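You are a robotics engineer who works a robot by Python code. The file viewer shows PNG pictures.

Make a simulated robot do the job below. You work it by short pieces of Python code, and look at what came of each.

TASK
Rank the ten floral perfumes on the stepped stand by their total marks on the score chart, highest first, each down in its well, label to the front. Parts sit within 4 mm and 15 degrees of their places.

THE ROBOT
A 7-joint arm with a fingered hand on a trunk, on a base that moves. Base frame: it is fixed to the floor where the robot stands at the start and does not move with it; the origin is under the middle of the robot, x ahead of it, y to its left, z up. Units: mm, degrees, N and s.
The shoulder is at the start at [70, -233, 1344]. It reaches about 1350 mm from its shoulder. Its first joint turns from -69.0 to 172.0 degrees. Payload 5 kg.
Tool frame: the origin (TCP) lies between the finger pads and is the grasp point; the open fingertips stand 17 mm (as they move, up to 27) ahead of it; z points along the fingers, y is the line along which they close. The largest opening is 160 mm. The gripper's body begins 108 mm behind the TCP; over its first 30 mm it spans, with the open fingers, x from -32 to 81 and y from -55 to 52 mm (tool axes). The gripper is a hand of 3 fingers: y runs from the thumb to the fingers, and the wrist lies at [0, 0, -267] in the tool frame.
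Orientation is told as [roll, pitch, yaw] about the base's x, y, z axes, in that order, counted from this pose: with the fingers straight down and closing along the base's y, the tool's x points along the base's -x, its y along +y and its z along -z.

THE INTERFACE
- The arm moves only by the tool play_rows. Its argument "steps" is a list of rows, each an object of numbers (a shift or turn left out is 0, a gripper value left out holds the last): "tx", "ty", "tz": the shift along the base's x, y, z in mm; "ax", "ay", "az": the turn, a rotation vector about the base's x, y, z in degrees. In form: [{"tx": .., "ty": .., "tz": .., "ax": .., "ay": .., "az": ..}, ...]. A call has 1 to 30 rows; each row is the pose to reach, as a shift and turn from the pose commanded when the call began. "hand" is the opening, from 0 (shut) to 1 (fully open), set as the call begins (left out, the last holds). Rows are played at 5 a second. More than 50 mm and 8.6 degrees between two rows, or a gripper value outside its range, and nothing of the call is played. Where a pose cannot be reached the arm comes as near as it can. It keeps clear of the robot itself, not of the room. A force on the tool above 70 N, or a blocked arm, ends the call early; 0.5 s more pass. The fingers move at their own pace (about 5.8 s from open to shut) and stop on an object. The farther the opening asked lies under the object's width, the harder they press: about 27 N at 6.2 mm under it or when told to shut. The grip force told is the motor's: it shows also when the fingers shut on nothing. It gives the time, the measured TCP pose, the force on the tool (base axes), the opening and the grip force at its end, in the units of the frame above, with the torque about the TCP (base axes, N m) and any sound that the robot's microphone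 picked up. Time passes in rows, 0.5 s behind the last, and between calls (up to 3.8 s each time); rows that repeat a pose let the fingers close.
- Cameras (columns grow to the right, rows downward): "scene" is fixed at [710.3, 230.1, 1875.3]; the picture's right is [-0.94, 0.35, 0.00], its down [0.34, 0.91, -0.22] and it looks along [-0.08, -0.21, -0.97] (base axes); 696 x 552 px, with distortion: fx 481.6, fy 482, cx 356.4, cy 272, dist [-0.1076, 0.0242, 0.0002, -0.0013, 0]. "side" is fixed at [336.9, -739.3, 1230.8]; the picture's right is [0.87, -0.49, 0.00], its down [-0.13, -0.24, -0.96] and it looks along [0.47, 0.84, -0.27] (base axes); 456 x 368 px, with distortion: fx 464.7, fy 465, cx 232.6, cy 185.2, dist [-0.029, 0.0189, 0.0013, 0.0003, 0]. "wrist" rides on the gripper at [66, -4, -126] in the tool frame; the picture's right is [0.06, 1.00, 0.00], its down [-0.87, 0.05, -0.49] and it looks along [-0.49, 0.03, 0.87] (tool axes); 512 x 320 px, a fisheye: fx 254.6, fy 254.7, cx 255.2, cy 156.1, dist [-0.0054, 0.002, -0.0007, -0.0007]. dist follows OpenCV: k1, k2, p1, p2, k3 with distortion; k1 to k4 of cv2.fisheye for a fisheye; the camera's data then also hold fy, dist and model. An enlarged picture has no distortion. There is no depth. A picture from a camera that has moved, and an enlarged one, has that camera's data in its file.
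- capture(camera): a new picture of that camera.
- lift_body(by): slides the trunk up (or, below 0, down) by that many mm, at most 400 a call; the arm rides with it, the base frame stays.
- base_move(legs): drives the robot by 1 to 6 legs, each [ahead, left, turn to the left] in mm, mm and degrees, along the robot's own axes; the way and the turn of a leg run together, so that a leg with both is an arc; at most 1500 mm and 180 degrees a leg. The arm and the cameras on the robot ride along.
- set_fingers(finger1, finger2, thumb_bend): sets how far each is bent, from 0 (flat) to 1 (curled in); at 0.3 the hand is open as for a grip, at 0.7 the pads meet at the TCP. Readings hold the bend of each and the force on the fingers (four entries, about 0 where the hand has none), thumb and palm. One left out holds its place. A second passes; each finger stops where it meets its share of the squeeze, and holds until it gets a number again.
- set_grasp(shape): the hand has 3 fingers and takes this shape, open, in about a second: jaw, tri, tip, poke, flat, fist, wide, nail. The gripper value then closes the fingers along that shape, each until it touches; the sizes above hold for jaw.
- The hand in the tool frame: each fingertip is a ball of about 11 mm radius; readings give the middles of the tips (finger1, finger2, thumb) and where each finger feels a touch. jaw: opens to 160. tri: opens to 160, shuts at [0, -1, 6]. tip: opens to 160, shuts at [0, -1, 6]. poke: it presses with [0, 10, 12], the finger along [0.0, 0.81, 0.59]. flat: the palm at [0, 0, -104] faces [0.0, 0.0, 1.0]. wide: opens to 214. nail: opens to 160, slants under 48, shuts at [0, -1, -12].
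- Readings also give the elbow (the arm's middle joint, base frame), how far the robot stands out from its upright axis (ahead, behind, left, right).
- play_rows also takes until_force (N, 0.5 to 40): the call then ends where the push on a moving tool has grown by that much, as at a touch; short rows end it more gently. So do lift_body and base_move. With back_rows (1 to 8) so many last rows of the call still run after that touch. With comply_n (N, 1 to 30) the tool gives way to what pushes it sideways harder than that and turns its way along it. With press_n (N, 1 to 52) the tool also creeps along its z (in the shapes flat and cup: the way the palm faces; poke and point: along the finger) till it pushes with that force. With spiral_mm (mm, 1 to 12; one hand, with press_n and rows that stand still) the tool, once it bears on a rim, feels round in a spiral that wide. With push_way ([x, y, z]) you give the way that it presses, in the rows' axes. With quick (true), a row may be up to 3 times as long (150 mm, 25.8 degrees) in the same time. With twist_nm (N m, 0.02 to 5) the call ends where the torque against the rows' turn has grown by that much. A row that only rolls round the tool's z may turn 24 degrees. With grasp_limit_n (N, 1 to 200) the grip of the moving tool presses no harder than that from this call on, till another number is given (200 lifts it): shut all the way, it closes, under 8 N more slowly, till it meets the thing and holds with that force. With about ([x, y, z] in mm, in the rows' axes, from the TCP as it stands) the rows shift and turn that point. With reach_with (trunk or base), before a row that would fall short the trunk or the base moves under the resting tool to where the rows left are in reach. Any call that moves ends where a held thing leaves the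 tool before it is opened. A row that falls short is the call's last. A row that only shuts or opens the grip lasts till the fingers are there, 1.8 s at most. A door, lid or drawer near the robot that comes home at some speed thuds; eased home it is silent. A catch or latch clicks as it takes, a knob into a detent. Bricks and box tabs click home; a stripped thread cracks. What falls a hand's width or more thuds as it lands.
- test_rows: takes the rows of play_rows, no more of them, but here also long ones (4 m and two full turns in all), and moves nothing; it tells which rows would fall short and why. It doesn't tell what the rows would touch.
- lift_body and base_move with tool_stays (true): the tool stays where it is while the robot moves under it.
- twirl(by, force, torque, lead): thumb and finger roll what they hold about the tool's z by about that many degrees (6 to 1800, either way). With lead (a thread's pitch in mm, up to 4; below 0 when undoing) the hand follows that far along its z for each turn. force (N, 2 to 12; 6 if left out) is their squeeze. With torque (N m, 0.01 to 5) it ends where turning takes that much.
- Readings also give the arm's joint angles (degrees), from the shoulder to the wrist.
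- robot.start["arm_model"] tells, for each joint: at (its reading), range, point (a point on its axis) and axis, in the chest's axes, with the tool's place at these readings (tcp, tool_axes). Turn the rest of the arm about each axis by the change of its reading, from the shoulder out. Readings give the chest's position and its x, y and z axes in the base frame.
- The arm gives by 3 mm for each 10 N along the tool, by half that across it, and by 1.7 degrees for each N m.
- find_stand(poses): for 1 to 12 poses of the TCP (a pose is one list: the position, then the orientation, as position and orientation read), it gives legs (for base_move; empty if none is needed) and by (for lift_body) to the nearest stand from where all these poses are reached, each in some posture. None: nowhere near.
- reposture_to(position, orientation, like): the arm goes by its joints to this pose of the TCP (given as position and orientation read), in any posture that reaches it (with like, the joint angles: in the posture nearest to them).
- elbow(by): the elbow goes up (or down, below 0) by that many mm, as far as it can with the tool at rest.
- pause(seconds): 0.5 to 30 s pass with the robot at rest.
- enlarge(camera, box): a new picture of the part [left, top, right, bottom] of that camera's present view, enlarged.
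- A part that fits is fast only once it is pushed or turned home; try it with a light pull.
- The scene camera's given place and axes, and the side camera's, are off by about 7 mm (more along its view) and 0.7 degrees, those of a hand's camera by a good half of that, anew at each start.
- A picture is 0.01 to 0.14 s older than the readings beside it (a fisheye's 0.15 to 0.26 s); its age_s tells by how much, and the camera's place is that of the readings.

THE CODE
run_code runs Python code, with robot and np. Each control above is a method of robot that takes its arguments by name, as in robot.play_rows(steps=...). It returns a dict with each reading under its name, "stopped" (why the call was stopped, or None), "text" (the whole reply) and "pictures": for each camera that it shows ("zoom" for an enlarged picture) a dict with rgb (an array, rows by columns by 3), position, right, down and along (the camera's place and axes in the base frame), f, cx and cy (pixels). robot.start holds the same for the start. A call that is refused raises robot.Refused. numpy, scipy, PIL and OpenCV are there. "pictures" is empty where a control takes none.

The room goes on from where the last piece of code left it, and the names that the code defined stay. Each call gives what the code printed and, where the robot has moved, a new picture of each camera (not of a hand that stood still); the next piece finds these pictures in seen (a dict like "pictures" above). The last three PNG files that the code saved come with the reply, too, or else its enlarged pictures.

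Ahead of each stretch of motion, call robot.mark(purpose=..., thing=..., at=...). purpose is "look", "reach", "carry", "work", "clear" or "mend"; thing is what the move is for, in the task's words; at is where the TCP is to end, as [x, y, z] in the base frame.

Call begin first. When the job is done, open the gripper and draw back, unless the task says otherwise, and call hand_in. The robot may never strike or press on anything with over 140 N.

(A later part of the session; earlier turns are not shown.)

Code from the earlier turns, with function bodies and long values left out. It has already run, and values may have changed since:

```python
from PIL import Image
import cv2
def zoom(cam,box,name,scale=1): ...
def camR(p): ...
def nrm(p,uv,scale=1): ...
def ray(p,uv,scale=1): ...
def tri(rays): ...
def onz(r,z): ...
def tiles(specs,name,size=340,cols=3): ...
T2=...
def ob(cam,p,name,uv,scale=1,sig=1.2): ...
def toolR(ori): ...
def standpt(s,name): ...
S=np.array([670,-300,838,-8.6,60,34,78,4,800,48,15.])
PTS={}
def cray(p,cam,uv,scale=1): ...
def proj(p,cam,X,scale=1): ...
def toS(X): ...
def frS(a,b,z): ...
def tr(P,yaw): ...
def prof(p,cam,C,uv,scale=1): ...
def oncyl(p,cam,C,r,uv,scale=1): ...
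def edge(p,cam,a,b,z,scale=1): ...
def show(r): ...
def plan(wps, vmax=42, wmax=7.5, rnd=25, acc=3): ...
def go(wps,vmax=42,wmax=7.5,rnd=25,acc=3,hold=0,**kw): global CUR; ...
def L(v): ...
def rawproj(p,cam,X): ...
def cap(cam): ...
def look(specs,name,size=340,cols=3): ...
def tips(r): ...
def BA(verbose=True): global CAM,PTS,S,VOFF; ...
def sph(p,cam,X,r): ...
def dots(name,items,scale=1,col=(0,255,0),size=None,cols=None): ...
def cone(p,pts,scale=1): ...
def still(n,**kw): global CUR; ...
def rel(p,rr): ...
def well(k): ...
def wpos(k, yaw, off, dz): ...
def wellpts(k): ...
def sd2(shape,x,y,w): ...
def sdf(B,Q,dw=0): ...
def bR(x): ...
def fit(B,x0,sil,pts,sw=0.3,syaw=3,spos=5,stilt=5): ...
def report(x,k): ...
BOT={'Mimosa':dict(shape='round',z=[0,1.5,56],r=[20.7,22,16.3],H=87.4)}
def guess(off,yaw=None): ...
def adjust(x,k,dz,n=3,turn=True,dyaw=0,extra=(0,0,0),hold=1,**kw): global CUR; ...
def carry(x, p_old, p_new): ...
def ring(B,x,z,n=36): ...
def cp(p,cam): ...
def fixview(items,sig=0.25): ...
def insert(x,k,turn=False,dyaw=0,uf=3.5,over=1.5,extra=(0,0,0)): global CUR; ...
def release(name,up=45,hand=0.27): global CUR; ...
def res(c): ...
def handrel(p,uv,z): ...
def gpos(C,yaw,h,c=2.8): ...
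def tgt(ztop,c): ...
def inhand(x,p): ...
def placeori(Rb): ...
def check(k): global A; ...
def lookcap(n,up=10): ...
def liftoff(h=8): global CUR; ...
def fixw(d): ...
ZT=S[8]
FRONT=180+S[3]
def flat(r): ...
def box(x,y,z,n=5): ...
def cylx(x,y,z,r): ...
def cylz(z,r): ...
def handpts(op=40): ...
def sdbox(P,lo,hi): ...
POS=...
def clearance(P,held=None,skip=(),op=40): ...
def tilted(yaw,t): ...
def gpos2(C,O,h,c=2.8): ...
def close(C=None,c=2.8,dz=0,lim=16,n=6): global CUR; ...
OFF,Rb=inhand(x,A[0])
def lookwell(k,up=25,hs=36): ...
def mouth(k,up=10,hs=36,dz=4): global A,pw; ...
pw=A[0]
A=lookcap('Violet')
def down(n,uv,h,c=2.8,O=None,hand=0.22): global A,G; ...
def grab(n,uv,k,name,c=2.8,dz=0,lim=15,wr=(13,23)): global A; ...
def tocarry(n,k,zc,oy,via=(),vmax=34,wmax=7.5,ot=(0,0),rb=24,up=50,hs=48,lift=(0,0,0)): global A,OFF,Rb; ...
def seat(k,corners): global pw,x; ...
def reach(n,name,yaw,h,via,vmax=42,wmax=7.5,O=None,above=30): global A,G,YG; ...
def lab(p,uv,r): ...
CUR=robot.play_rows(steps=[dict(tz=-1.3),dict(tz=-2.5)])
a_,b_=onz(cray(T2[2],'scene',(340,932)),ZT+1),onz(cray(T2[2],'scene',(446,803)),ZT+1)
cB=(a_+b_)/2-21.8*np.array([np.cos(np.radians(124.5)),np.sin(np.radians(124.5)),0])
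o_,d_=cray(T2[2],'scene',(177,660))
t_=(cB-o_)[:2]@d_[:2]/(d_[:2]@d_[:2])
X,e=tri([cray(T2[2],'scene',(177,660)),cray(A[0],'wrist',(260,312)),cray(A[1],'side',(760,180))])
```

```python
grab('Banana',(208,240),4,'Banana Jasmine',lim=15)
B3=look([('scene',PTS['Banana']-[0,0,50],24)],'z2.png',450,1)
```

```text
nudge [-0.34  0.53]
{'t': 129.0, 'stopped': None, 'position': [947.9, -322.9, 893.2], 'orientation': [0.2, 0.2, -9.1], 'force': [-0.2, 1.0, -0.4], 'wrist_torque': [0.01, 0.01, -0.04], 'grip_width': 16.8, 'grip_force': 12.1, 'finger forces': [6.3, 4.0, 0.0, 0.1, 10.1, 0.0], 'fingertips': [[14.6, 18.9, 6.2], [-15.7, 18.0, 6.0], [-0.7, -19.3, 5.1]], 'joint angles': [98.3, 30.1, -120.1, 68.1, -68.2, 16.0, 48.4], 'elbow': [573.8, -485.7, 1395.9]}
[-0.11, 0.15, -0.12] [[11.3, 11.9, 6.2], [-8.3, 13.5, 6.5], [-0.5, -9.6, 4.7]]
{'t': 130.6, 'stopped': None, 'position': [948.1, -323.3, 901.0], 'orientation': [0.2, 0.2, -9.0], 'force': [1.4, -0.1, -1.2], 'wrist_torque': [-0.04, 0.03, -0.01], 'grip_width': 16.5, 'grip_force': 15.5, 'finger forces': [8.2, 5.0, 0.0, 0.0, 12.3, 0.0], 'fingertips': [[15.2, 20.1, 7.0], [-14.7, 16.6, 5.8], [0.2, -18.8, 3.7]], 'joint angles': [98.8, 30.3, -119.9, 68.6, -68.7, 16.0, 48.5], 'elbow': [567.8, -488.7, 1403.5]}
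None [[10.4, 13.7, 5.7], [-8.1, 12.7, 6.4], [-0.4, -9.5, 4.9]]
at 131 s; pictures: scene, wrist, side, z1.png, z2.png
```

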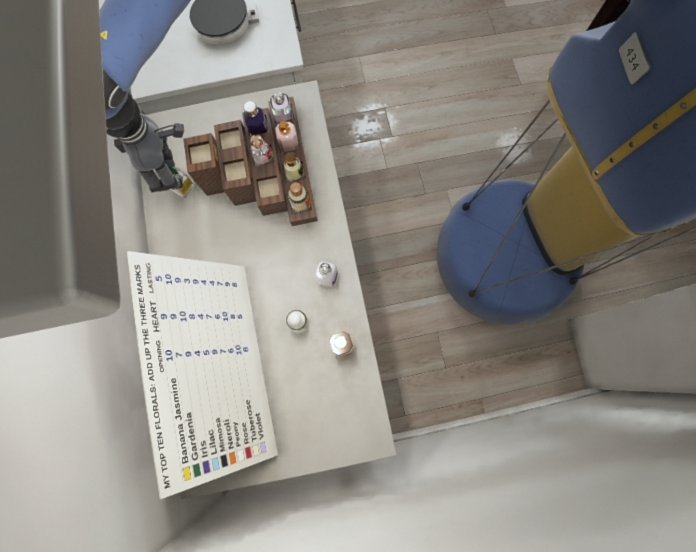

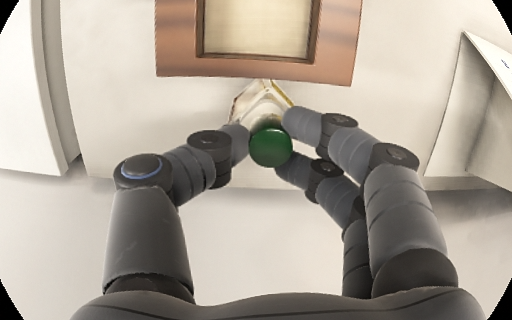

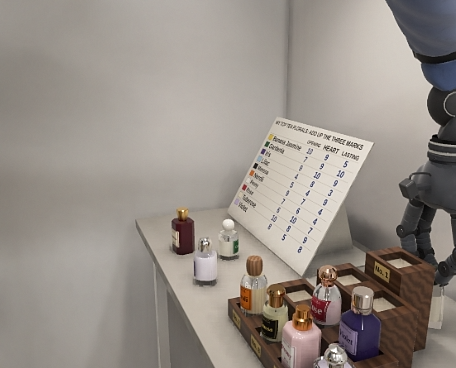

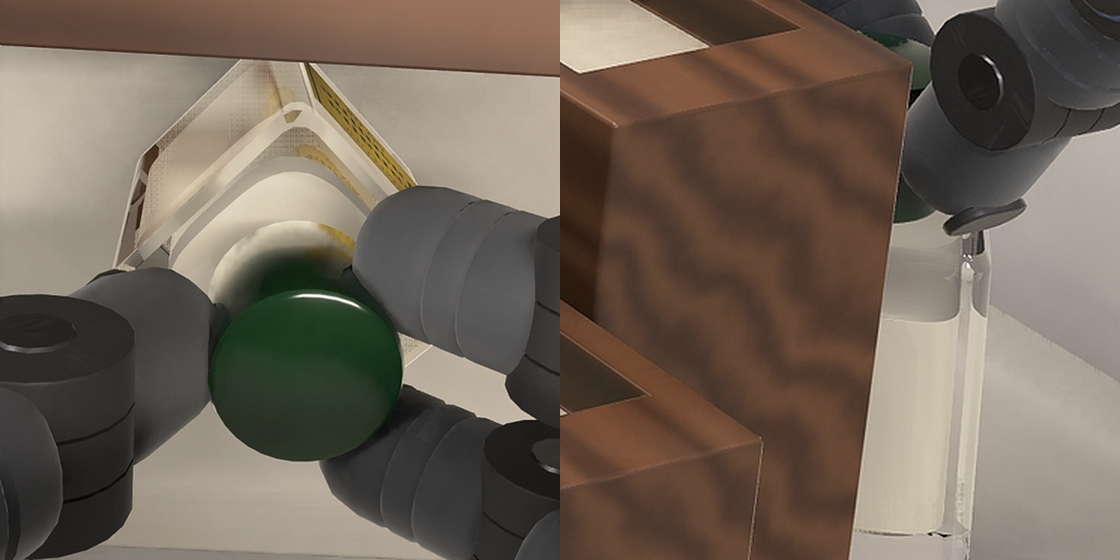

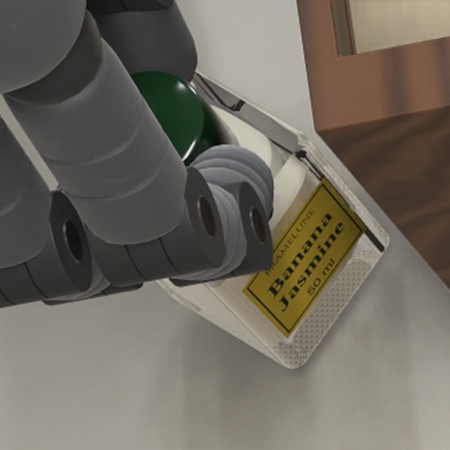

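```python
BOT['Banana']=dict(shape=('rsq',3.5),z=[0,1,66,68],r=[21.3,22,22,20.5],H=96.1)
x=fit(BOT['Banana'],np.r_[PTS['Banana'][:2],ZT+7.5,0,0,124.5],[(A[0],[(240,62),(190,108),(140,157),(113,262),(313,64),(360,115),(405,166)]),(B3[0],[(310,357),(345,308),(385,252),(292,369),(230,330),(390,240),(350,175)]),(A[1],[(991,270),(972,545)])],[(A[0],(0,0,96),(307,376))],spos=1.5)
tocarry('Banana',4,1022,37,rb=22,lift=(8,80,-15),vmax=30)
```

```text
pose [ 947.9  -322.29  812.18   -1.22   -2.66  128.18   -0.11] sd [0.15 0.15 0.46 0.18 0.2  0.41 0.11]
res mm [-0.12  0.38  0.48 -0.93  0.01  0.18  0.07  0.13 -0.15 -0.46  0.59 -0.01 -0.71  0.49 -0.52  0.1 ] [-0.27 -0.06 -0.14]
[-1.26  1.05 87.24] [ 1.03  2.99 34.  ]
{'hand-stand': 22, 'hand-Rose': 32, 'bottle-stand': 9, 'bottle-Neroli': 27, 'bottle-Rose': 31, 'bottle-Mimosa': 27}
18 rows
{'t': 134.5, 'stopped': None, 'position': [759.5, -227.0, 964.6], 'orientation': [0.8, 3.0, 33.6], 'force': [-0.6, -0.3, -1.3], 'wrist_torque': [-0.01, -0.01, 0.0], 'grip_width': 16.5, 'grip_force': 15.5, 'finger forces': [8.6, 5.1, 0.0, 0.0, 12.5, 0.0], 'fingertips': [[15.2, 20.1, 7.0], [-14.7, 16.6, 5.8], [0.2, -18.8, 3.7]], 'joint angles': [107.9, 36.0, -119.1, 102.4, -71.4, 12.1, 30.6], 'elbow': [525.6, -537.5, 1471.4]}
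[0.34, 0.26, -2.33] [[11.2, 13.1, 5.9], [-7.2, 12.8, 6.0], [0.2, -10.6, 4.7]]
at 135 s; pictures: scene, wrist, side, z1.png
```

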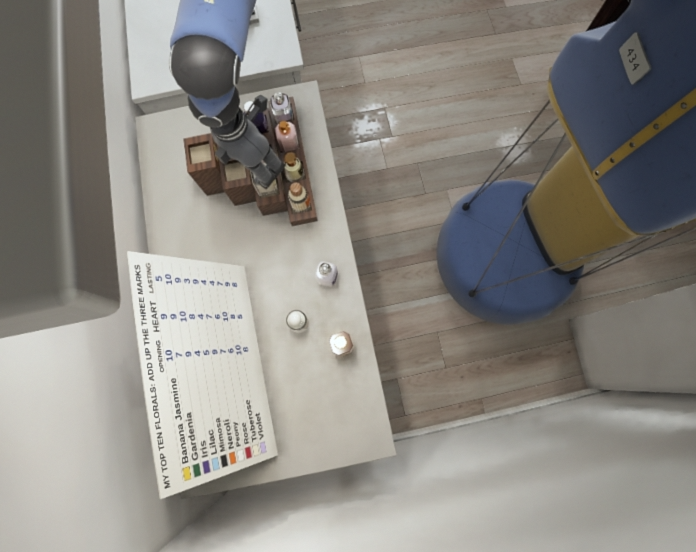

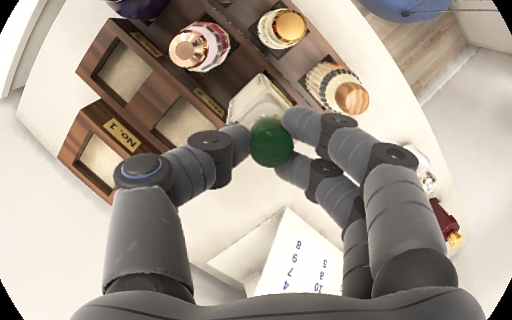

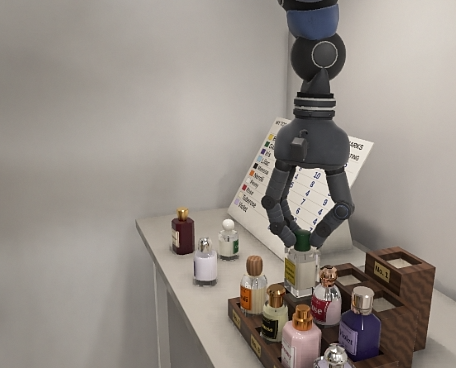

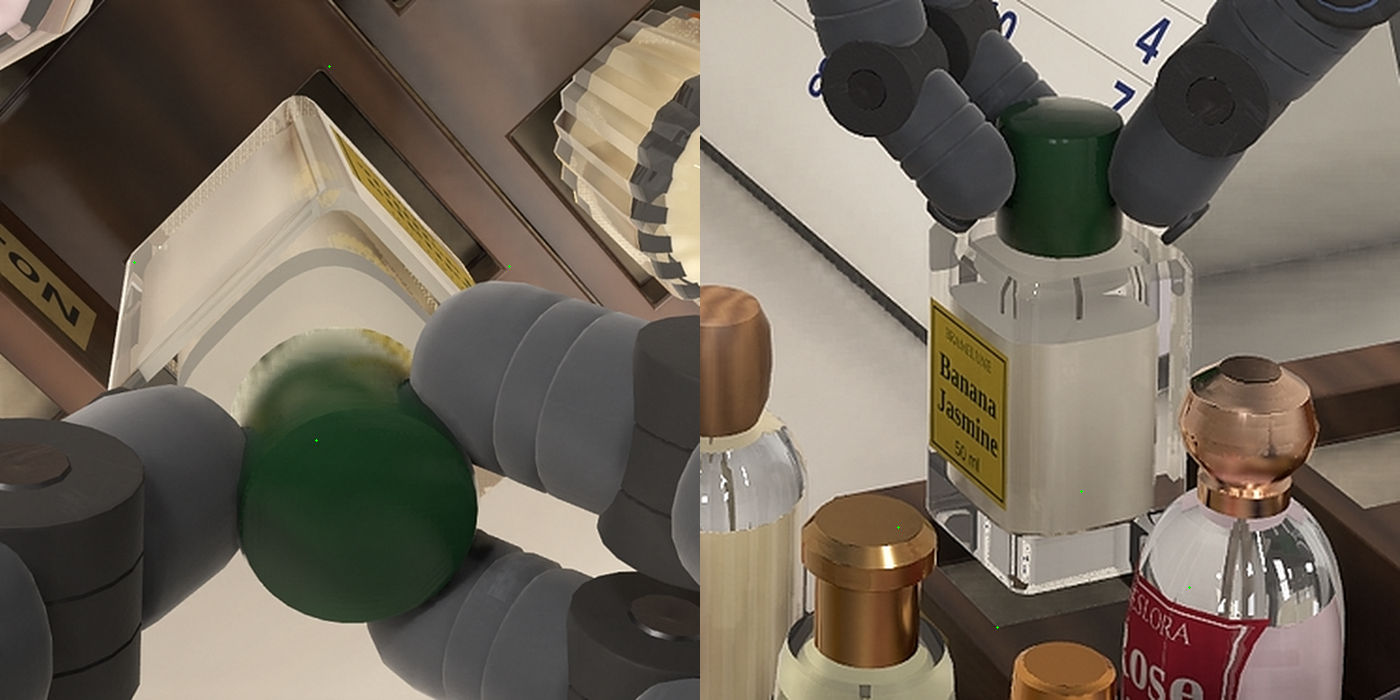

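```python
fixw({'w4FR':(323,68),'w4FL':(505,269),'w7BR':(507,135),'w7BL':(656,304)})
x=fit(BOT['Banana'],guess(OFF),[(A[0],[(280,103),(210,174),(140,246),(126,265),(110,375),(297,95),(315,104),(380,172),(450,250)]),(A[1],[(929,260),(927,500),(945,533),(1000,580),(1028,595),(1070,587),(1125,575),(1193,280),(1187,450)])],[(A[0],(0,0,96),(360,516)),(A[1],(0,0,96),(1061,119))])
report(x,4)
assert np.linalg.norm((x[:3]-well(4))[:2])<7 and abs(x[5]-FRONT)<8
mouth(4,15,30)
```

```text
view fix [ 0.65 -0.38  0.24 -0.05  0.04  0.16]
pose [ 757.67 -228.5   872.77   -2.38   -0.51  171.54   -0.51] sd [0.22 0.2  0.22 0.2  0.19 0.47 0.13]
res mm [ 0.14  0.23  0.21 -0.05  0.32 -0.23 -0.42 -0.24 -0.57  0.2   0.86  0.46  0.21  0.04  0.09  0.17 -0.55 -1.23] [-0.27 -0.29 -0.19  0.31 -0.18  0.14]
base rel. well (a,b,z): [ 2.28 -3.43  6.19] tilt [-2.38 -0.51] yaw err 0.24089192576221308
{'t': 135.8, 'stopped': None, 'position': [758.9, -225.6, 961.7], 'orientation': [3.4, 2.1, 33.9], 'force': [0.0, 0.2, -3.6], 'wrist_torque': [0.0, -0.02, 0.02], 'grip_width': 16.5, 'grip_force': 15.3, 'finger forces': [8.9, 5.0, 0.0, 0.1, 13.0, 0.0], 'fingertips': [[14.6, 19.0, 5.1], [-14.7, 16.6, 5.8], [0.2, -18.8, 3.7]], 'joint angles': [107.7, 37.2, -119.1, 102.3, -69.6, 13.4, 29.6], 'elbow': [524.5, -545.3, 1469.5]}
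base rel. well (a,b,z): [-1.1   2.38  2.92] tilt [0.15 0.13] yaw err 0.4561972147458846
at 136 s; pictures: scene, wrist, side, z1.png
```

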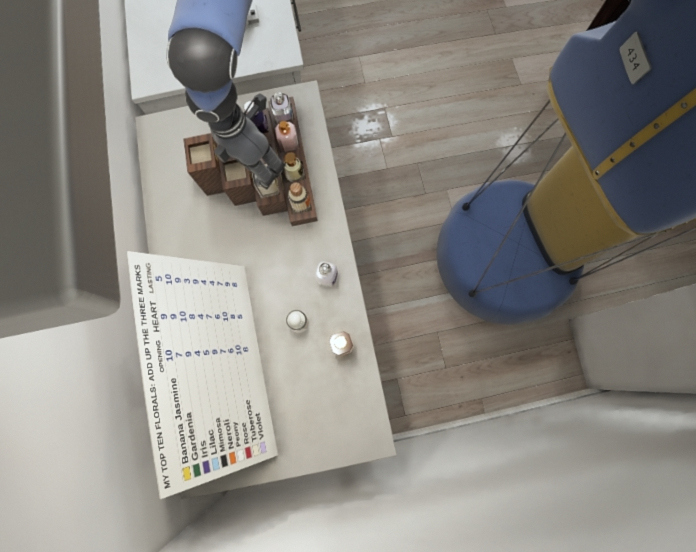

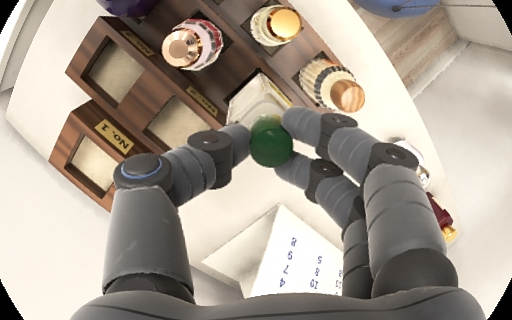

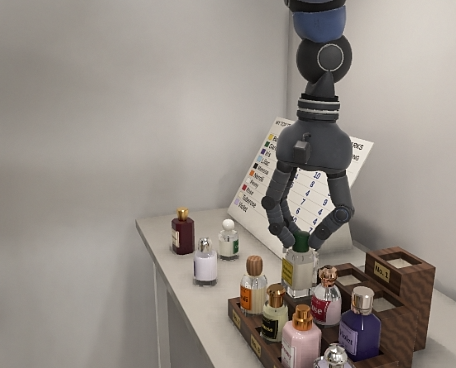

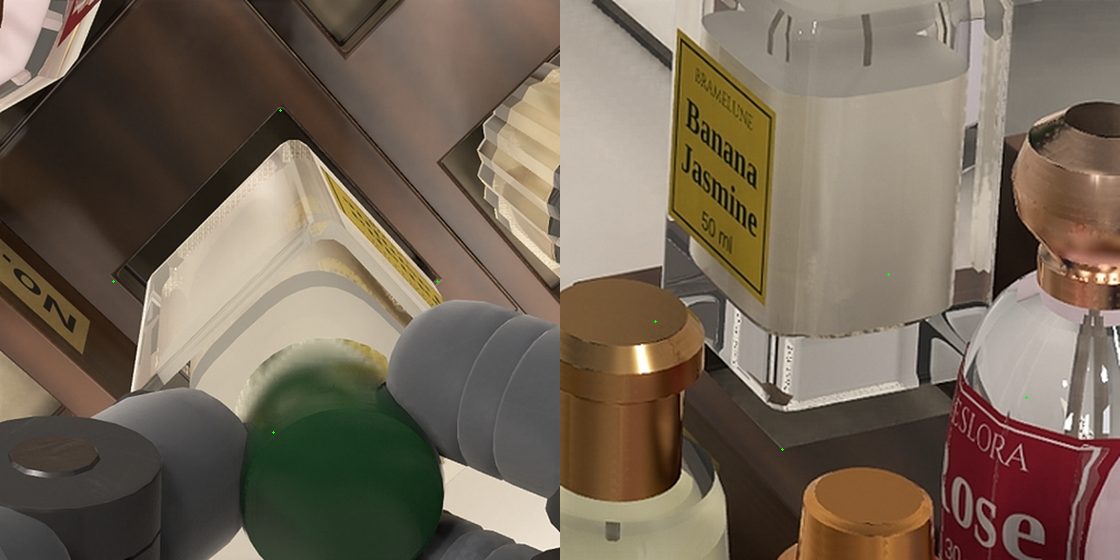

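```python
fixw({'w4FR':(280,108),'w4FL':(440,279),'w4BR':(113,277),'w7BR':(440,162),'w8BL':(345,57)})
x1=carry(x,pw,A[0]);report(x1,4);pw=A[0]
x=fit(BOT['Banana'],x1,[(A[0],[(281,146),(220,209),(158,268),(147,285),(133,380),(296,140),(310,149),(370,212),(425,272)]),(A[1],[(670,60),(663,260),(705,346),(765,403),(788,411),(860,399),(950,382),(1012,20),(991,270)])],[(A[0],(0,0,96),proj(A[0],'wrist',x1[:3]+bR(x1)@[0,0,96])[0])])
report(x,4);x=(x+x1)/2
assert np.linalg.norm((x[:3]-well(4))[:2])<4
def insert(x,k,turn=False,dyaw=0,uf=4,over=2.5,extra=(0,0,0),gain=0.85):
    global CUR
    d=well(k)-x[:3]+np.array(extra);h=-d[2];d[:2]*=gain
    zs=[-max(0,h-3)*0.6,-max(0,h-2)]+list(np.linspace(-max(0,h-2),-(h+8),4)[1:])+list(np.linspace(-(h+8),-(h+S[10]+over),5)[1:])
    rows=[dict(tx=d[0],ty=d[1],tz=z,az=dyaw) for z in zs]
    CUR=robot.play_rows(steps=rows,about=L(x[:3]-np.array(CUR['position'])),until_force=uf);show(CUR);return CUR
insert(x,4);check(4)
```

```text
view fix [ 0.09  0.13  0.5  -0.12 -0.06  0.05]
base rel. well (a,b,z): [-0.47  2.91  2.66] tilt [0.2  0.02] yaw err 0.37801686777135046
pose [ 755.59 -221.71  869.77    0.36    0.07  171.37   -0.44] sd [0.19 0.18 0.23 0.17 0.18 0.42 0.11]
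res mm [ 0.11 -0.04  0.48 -0.04  0.24 -0.13 -0.39 -0.11 -0.14  0.3   0.34  0.16 -0.18 -0.23  0.11  0.31 -0.14 -1.22] [-0.05 -0.06 -0.04]
base rel. well (a,b,z): [-0.8   2.97  3.2 ] tilt [0.36 0.07] yaw err 0.07451105337810304
Traceback (most recent call last):
  File "code64", line 5, in <module>
    report(x,4);x=(x+x1)/2
                   ~^~~
ValueError: operands could not be broadcast together with shapes (7,) (6,)
at 136 s; pictures: none, as the robot has not moved
```

```python
x=(x[:6]+x1)/2
def insert(x,k,turn=False,dyaw=0,uf=4,over=2.5,extra=(0,0,0),gain=0.85):
    global CUR
    d=well(k)-x[:3]+np.array(extra);h=-d[2];d[:2]*=gain
    zs=[-max(0,h-3)*0.6,-max(0,h-2)]+list(np.linspace(-max(0,h-2),-(h+8),4)[1:])+list(np.linspace(-(h+8),-(h+S[10]+over),5)[1:])
    rows=[dict(tx=d[0],ty=d[1],tz=z,az=dyaw) for z in zs]
    CUR=robot.play_rows(steps=rows,about=L(x[:3]-np.array(CUR['position'])),until_force=uf);show(CUR);return CUR
mouth(4,15,30,dz=2.2)
```

```text
{'t': 136.9, 'stopped': None, 'position': [758.6, -229.3, 962.1], 'orientation': [3.4, 2.1, 33.9], 'force': [-0.5, 0.9, -1.3], 'wrist_torque': [0.01, 0.0, 0.01], 'grip_width': 16.5, 'grip_force': 15.2, 'finger forces': [9.1, 4.9, 0.0, 0.0, 12.9, 0.0], 'fingertips': [[14.6, 19.0, 5.1], [-14.7, 16.6, 5.8], [0.2, -18.8, 3.7]], 'joint angles': [107.7, 37.5, -119.2, 102.3, -69.6, 13.3, 29.3], 'elbow': [520.0, -547.3, 1466.6]}
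base rel. well (a,b,z): [-0.06 -0.78  2.25] tilt [0.26 0.23] yaw err 0.2549258901030953
at 137 s; pictures: scene, wrist, side, z1.png
```

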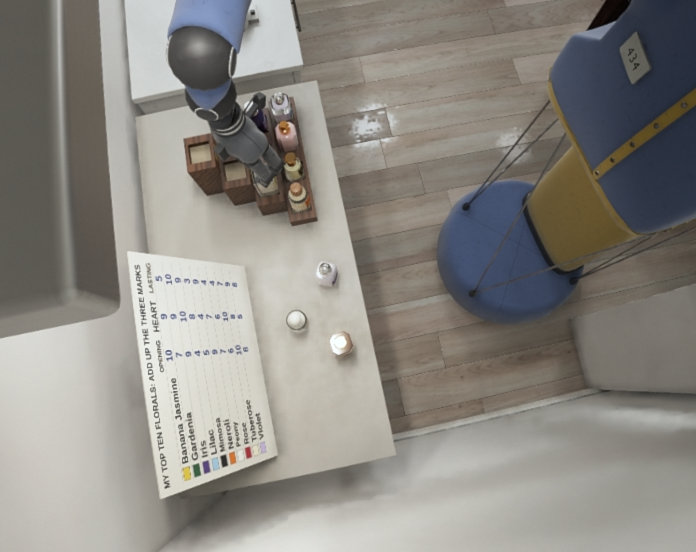

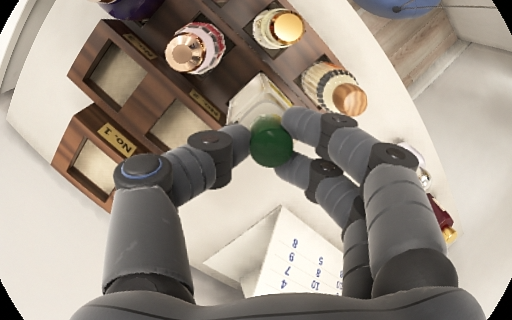

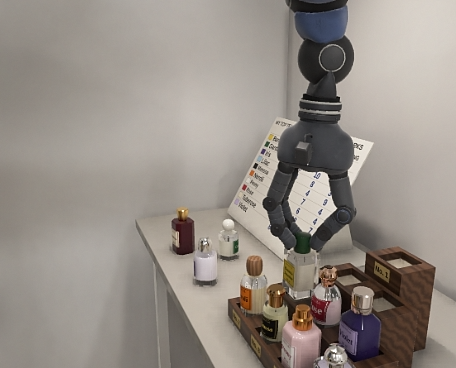

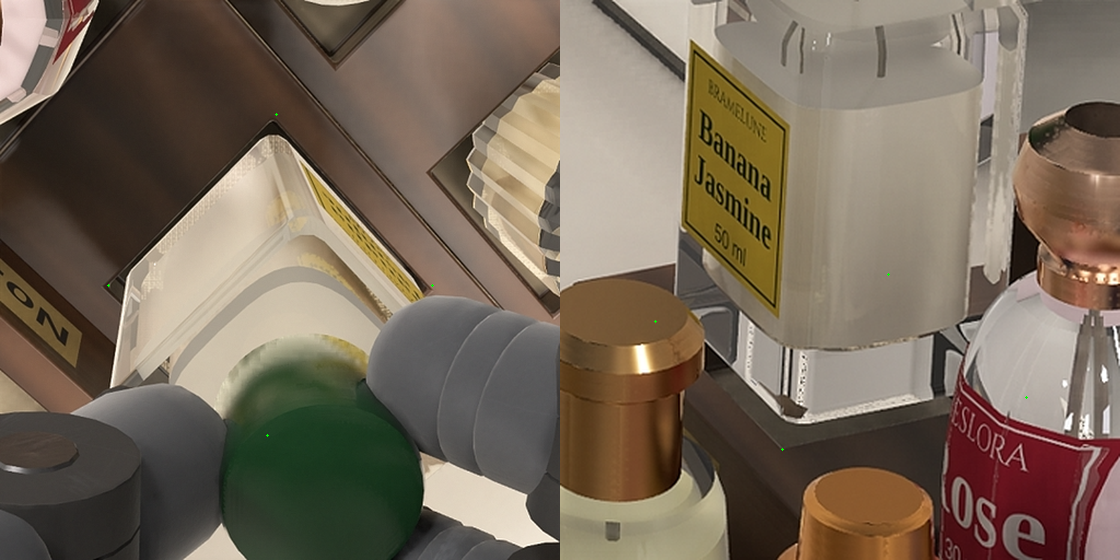

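```python
seat(4,{'w4FR':(272,119),'w4FL':(430,290),'w4BR':(104,287),'w7BR':(430,172),'w8BL':(336,67)})
POS['Banana']=well(4)-[0,0,S[10]]
release('Banana Jasmine',up=42,hand=0.25)
reach('GardeniaC','Gardenia',62,74,lambda G,p:[(p+[10,70,6],40),(G+[-3,-25,90],61)],above=36,vmax=36)
```

```text
view fix [ 0.65 -0.63  0.35  0.02  0.01 -0.05]
base rel. well (a,b,z): [-0.9  -0.63  1.67] tilt [0.25 0.24] yaw err 0.30304854746893284
{'t': 139.5, 'stopped': "stopped in row 9: the force on the tool changed by as much as was asked; the commanded pose now lies on the row's line, as far along as the tool got", 'position': [760.5, -229.1, 948.2], 'orientation': [3.4, 2.1, 33.9], 'force': [0.2, 1.1, 0.6], 'wrist_torque': [0.02, 0.03, 0.01], 'grip_width': 16.6, 'grip_force': 15.0, 'finger forces': [9.8, 5.1, 0.0, 0.0, 13.3, 0.0], 'fingertips': [[14.6, 19.0, 5.1], [-14.7, 16.6, 5.8], [0.2, -18.8, 3.7]], 'joint angles': [106.4, 37.3, -119.2, 101.7, -69.1, 12.5, 29.0], 'elbow': [519.9, -546.9, 1460.4]}
base rel. well (a,b,z): [  1.9   -0.07 -11.52] tilt [0.27 0.21] yaw err 0.33768226267773116
{'t': 142.3, 'stopped': None, 'position': [759.3, -227.4, 988.6], 'orientation': [3.2, 2.0, 33.8], 'force': [1.0, -0.8, 0.6], 'wrist_torque': [0.0, 0.01, -0.02], 'grip_width': 41.7, 'grip_force': 0.0, 'finger forces': [0.0, 0.0, 0.0, 0.0, 0.0, 0.0], 'fingertips': [[14.6, 31.9, 6.3], [-15.3, 29.9, 5.6], [-0.4, -32.8, 5.9]], 'joint angles': [108.9, 37.7, -117.6, 102.5, -71.7, 14.7, 29.2], 'elbow': [515.6, -548.7, 1479.2]}
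{'hand-Tuberose': 28, 'hand-Banana': 18}
14 rows
{'t': 145.2, 'stopped': None, 'position': [797.1, 74.0, 914.5], 'orientation': [0.1, 0.0, 61.8], 'force': [-0.1, -0.6, 0.5], 'wrist_torque': [0.02, -0.01, 0.0], 'grip_width': 41.7, 'grip_force': 0.0, 'finger forces': [0.1, 0.0, 0.0, 0.0, 0.1, 0.0], 'fingertips': [[14.6, 31.9, 6.3], [-15.3, 29.9, 5.6], [-0.4, -32.8, 5.9]], 'joint angles': [101.7, 8.6, -116.6, 87.2, -65.7, 12.6, 16.8], 'elbow': [622.1, -282.1, 1439.8]}
at 145 s; pictures: scene, wrist, side, z2.png, z1.png
```

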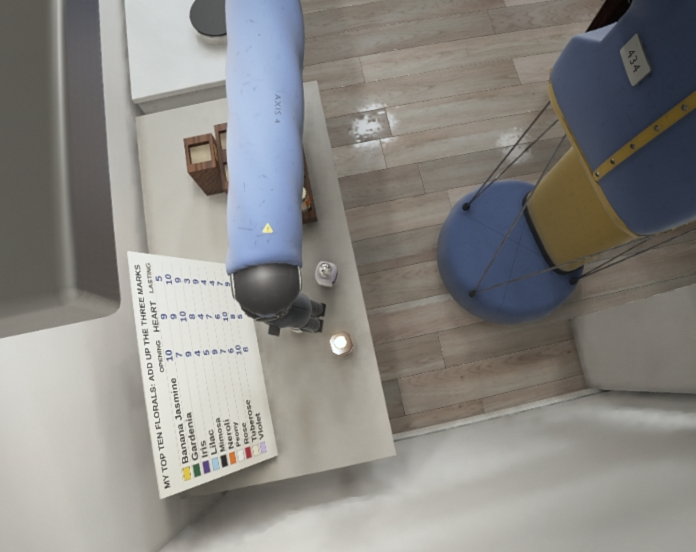

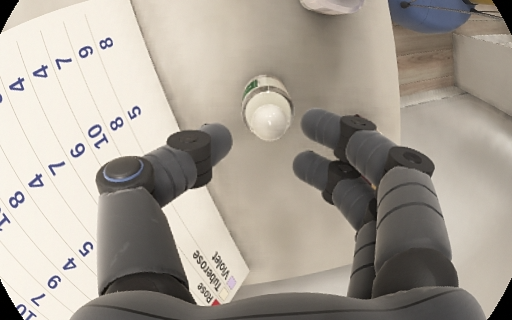

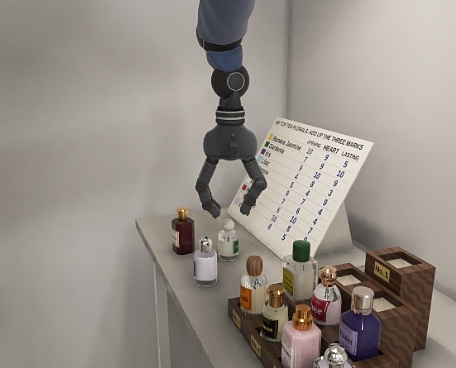

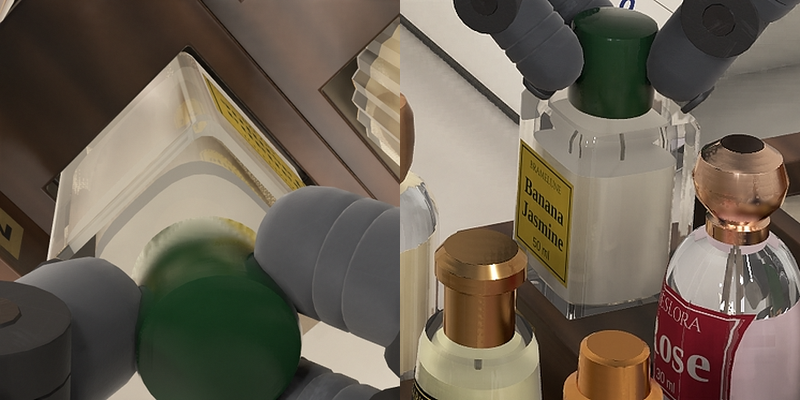

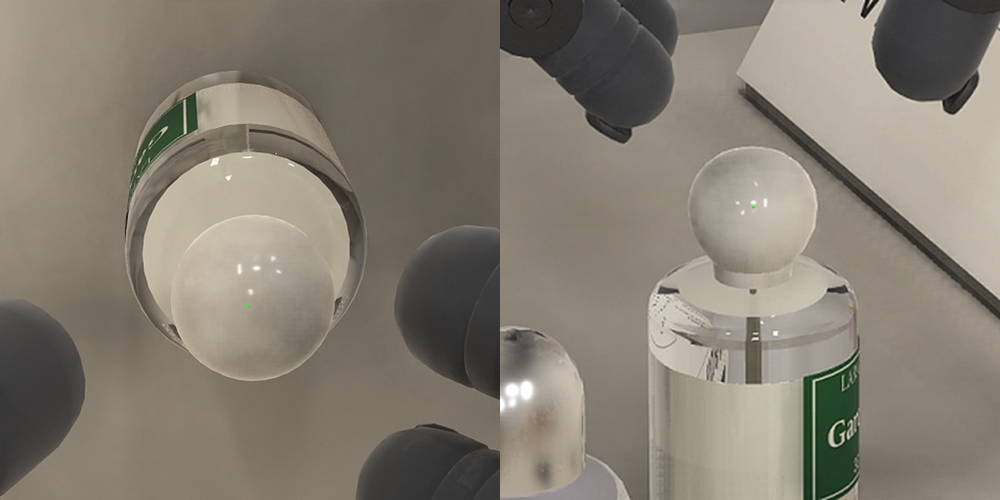

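```python
down('GardeniaC',(253,297),73.5)
```

```text
[792.76  75.88 875.11] [794.06  76.15 875.11]
5 rows
{'t': 146.4, 'stopped': None, 'position': [796.2, 73.8, 881.2], 'orientation': [-0.2, 0.0, 62.3], 'force': [-0.9, 0.1, 0.3], 'wrist_torque': [0.02, -0.02, 0.0], 'grip_width': 35.2, 'grip_force': 0.0, 'finger forces': [0.1, 0.1, 0.0, 0.1, 0.1, 0.0], 'fingertips': [[15.2, 27.9, 6.0], [-13.6, 28.3, 5.5], [0.4, -29.1, 4.2]], 'joint angles': [99.5, 8.3, -117.5, 86.6, -64.5, 10.3, 16.2], 'elbow': [624.8, -284.1, 1416.1]}
[795.53  74.47 878.9 ] [204.93 226.89]
at 146 s; pictures: scene, wrist, side, z1.png
```

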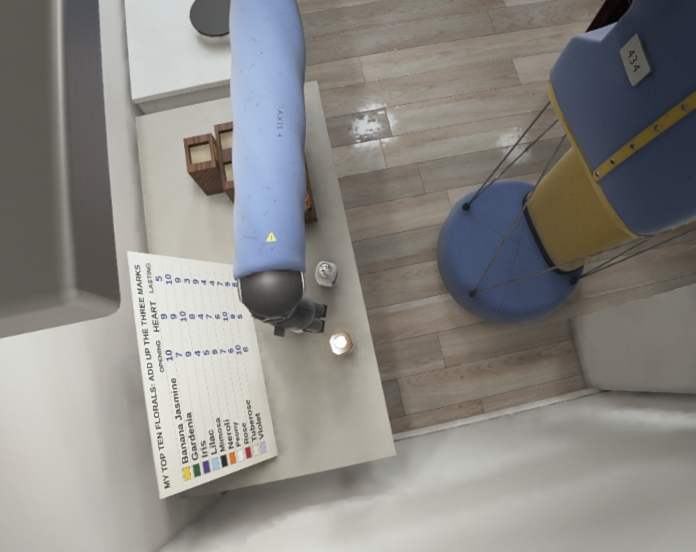

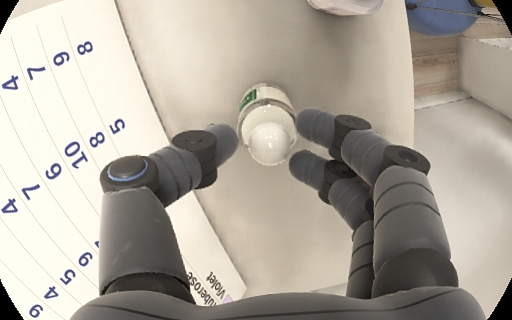

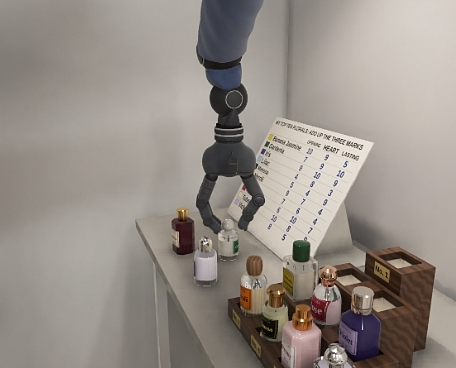

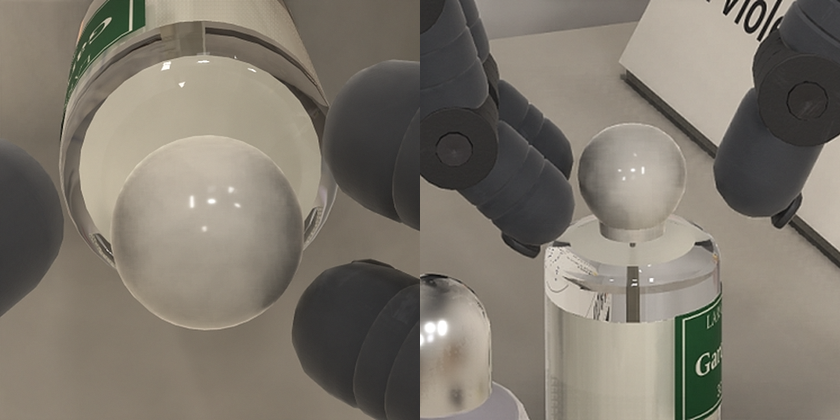

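```python
grab('GardeniaC',(208,232),3,'Gardenia',lim=14,dz=-1.2)
```

```text
nudge [-0.09  0.9 ]
{'t': 148.0, 'stopped': None, 'position': [795.5, 75.4, 880.0], 'orientation': [-0.2, 0.0, 62.3], 'force': [0.3, -0.5, 0.4], 'wrist_torque': [0.0, -0.01, -0.02], 'grip_width': 16.3, 'grip_force': 10.4, 'finger forces': [4.8, 4.1, 0.0, 0.1, 9.1, 0.0], 'fingertips': [[14.1, 18.1, 6.2], [-14.7, 18.0, 6.2], [-0.2, -19.6, 4.7]], 'joint angles': [99.4, 8.1, -117.5, 86.5, -64.5, 10.3, 16.3], 'elbow': [625.9, -279.6, 1415.0]}
[0.03, -0.06, 0.16] [[10.2, 11.9, 4.1], [-9.2, 12.9, 4.0], [0.8, -10.3, 3.5]]
{'t': 149.6, 'stopped': None, 'position': [795.0, 75.0, 888.4], 'orientation': [-0.2, 0.0, 62.3], 'force': [0.7, 0.5, -1.0], 'wrist_torque': [-0.02, 0.04, 0.02], 'grip_width': 15.5, 'grip_force': 13.9, 'finger forces': [6.1, 5.2, 0.0, 0.1, 12.0, 0.0], 'fingertips': [[14.1, 18.1, 6.2], [-14.7, 18.0, 6.2], [0.1, -19.0, 5.0]], 'joint angles': [99.8, 8.3, -117.2, 86.8, -64.9, 10.6, 16.3], 'elbow': [625.8, -279.4, 1424.9]}
None [[10.5, 11.5, 3.9], [-9.0, 12.6, 4.4], [1.2, -10.1, 4.0]]
at 150 s; pictures: scene, wrist, side, z1.png
```

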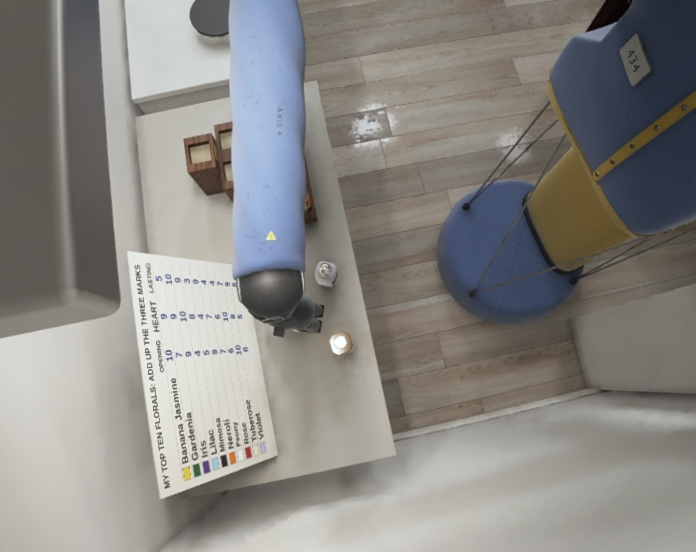

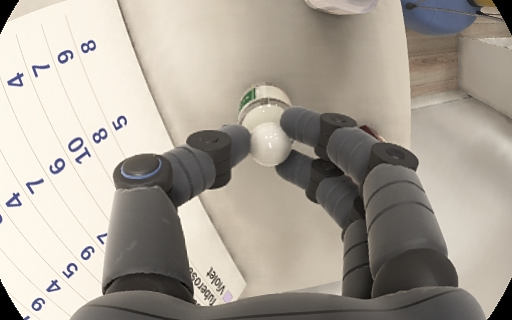

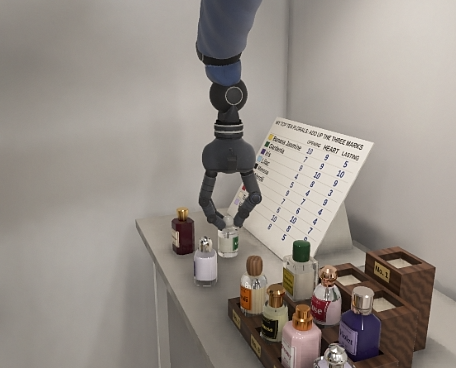

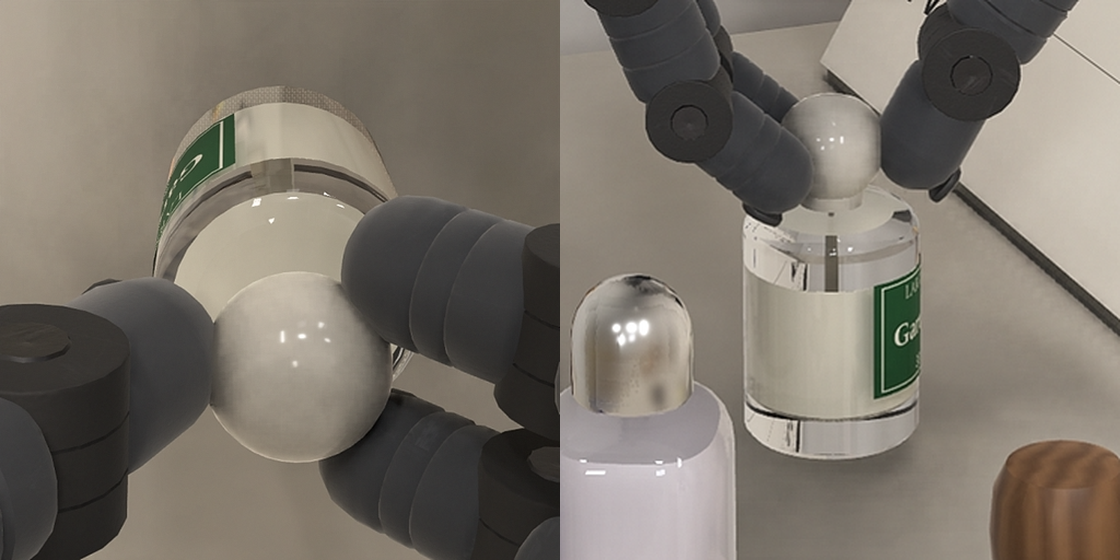

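```python
BOT['Gardenia']=dict(shape='round',z=[0,1.5,54,58,61],r=[21,22,22,19,11],H=88.3)
x=fit(BOT['Gardenia'],np.r_[PTS['GardeniaC'][:2],ZT+8,0,0,324],[(A[0],[(183,138),(215,105),(250,89),(285,85),(320,92),(352,112),(373,140),(394,190),(168,170),(154,260)]),(A[1],[(742,240),(744,420),(755,441),(790,455),(830,460),(875,455),(910,438),(919,410),(921,250)])],[(A[0],(0,0,75.2),(301,367)),(A[1],(0,0,75.2),(831,143))])
print('edge',lab(A[0],(235,115),22.2),lab(A[1],(874,288),22.2),lab(A[1],(874,398),22.2))
K=look([('scene',PTS['IrisC'],9),('side',PTS['IrisC'],10)],'z2.png',400,2)
im=np.array(Image.open('z2.png'));outs=[]
for p in K:
    o,R=cp(p,p['cam']);C_=PTS['IrisC']+[0,0,1];v=(o-C_)/np.linalg.norm(o-C_)
    aa,bb=np.meshgrid(np.linspace(-1.5,1.5,450),np.linspace(-1.5,1.5,450))
    ea,eb=frS(1,0,0)-frS(0,0,0),frS(0,1,0)-frS(0,0,0)
    d=aa[...,None]*ea+bb[...,None]*eb+[0,0,1];d/=np.linalg.norm(d,axis=2)[...,None];n=d+v;n/=np.linalg.norm(n,axis=2)[...,None]
    uv=proj(p,p['cam'],(C_+13*n).reshape(-1,3)).reshape(450,450,2).astype(np.float32)
    outs.append(cv2.remap(im,uv[...,0],uv[...,1],cv2.INTER_LINEAR))
Image.fromarray(np.hstack(outs)).save('z3.png')
```

```text
pose [793.56  75.93 808.18  -0.36  -0.28 324.     0.22] sd [0.15 0.2  0.18 0.24 0.19 3.   0.12]
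res mm [ 0.06  0.1   0.1   0.11  0.1  -0.14 -0.53 -0.72  0.26  0.25  0.12  0.53  0.44  0.02  0.09  0.07 -0.19 -0.83 -0.02] [ 0.04  0.18  0.09  0.1  -0.11 -0.13]
edge (-55.2, 16.2) (-55.7, 44.8) (-56.6, 15.7)
at 150 s; pictures: z2.png, z3.png
```

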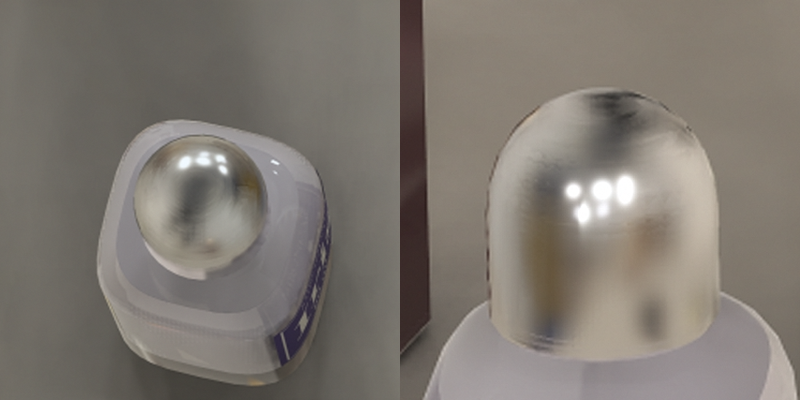

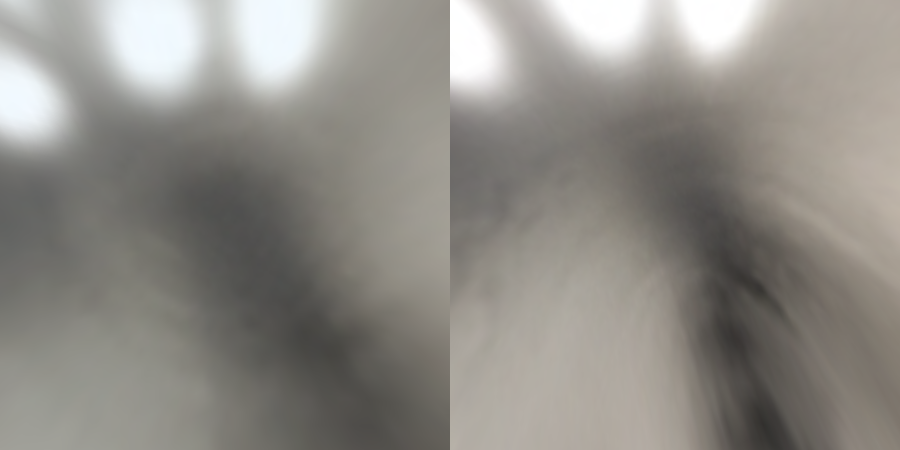

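```python
OFF,Rb=inhand(x,A[0]);O=placeori(Rb);print(OFF,O)
assert abs(O[0])<6 and abs(O[1])<6 and abs(O[2]+90)<6
H=wpos(3,O,OFF,12);p=np.array(CUR['position']);o=np.array(CUR['orientation']);hs=toS(H)
wps=[(frS(66,330,1030),o-[0,0,35]),(frS(95,150,1050),o-[0,0,95]),(frS(hs[0]-10,hs[1]+5,1045),O),(frS(hs[0]-2,hs[1],1020),O),(H,O)]
kw=dict(vmax=34,wmax=8,rnd=12,acc=3.5)
assert clearance(plan(wps,**kw)[1],held=(OFF,Rb,22.3),skip=['Gardenia'],op=18)>6
r=go(wps,hold=2,**kw);print(r.get('mean force'),r.get('touch'))
A=lookwell(3,50,46);dots('z1.png',[(a,a['cam'],wellpts(3)) for a in A])
```

```text
[ 0.31  2.94 78.71] [  0.17  -0.11 -90.51]
{'hand-stand': 40, 'hand-Violet': 34, 'hand-Rose': 37, 'bottle-stand': 9, 'bottle-Violet': 26, 'bottle-Rose': 19, 'bottle-Banana': 17}
26 rows
{'t': 154.9, 'stopped': None, 'position': [795.9, -349.8, 992.2], 'orientation': [0.2, 0.1, -90.7], 'force': [-0.7, 1.1, -1.1], 'wrist_torque': [0.0, -0.02, 0.01], 'grip_width': 15.6, 'grip_force': 13.9, 'finger forces': [6.6, 5.6, 0.0, 0.1, 12.8, 0.0], 'fingertips': [[14.1, 18.1, 6.2], [-14.7, 18.0, 6.2], [0.1, -19.0, 5.0]], 'joint angles': [111.6, 44.6, -122.3, 98.2, -71.2, 12.3, 142.0], 'elbow': [469.3, -603.3, 1479.6]}
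[0.24, 0.06, -1.9] [[10.0, 11.8, 4.2], [-8.9, 13.0, 3.9], [0.3, -10.0, 3.8]]
at 155 s; pictures: scene, wrist, side, z1.png
```

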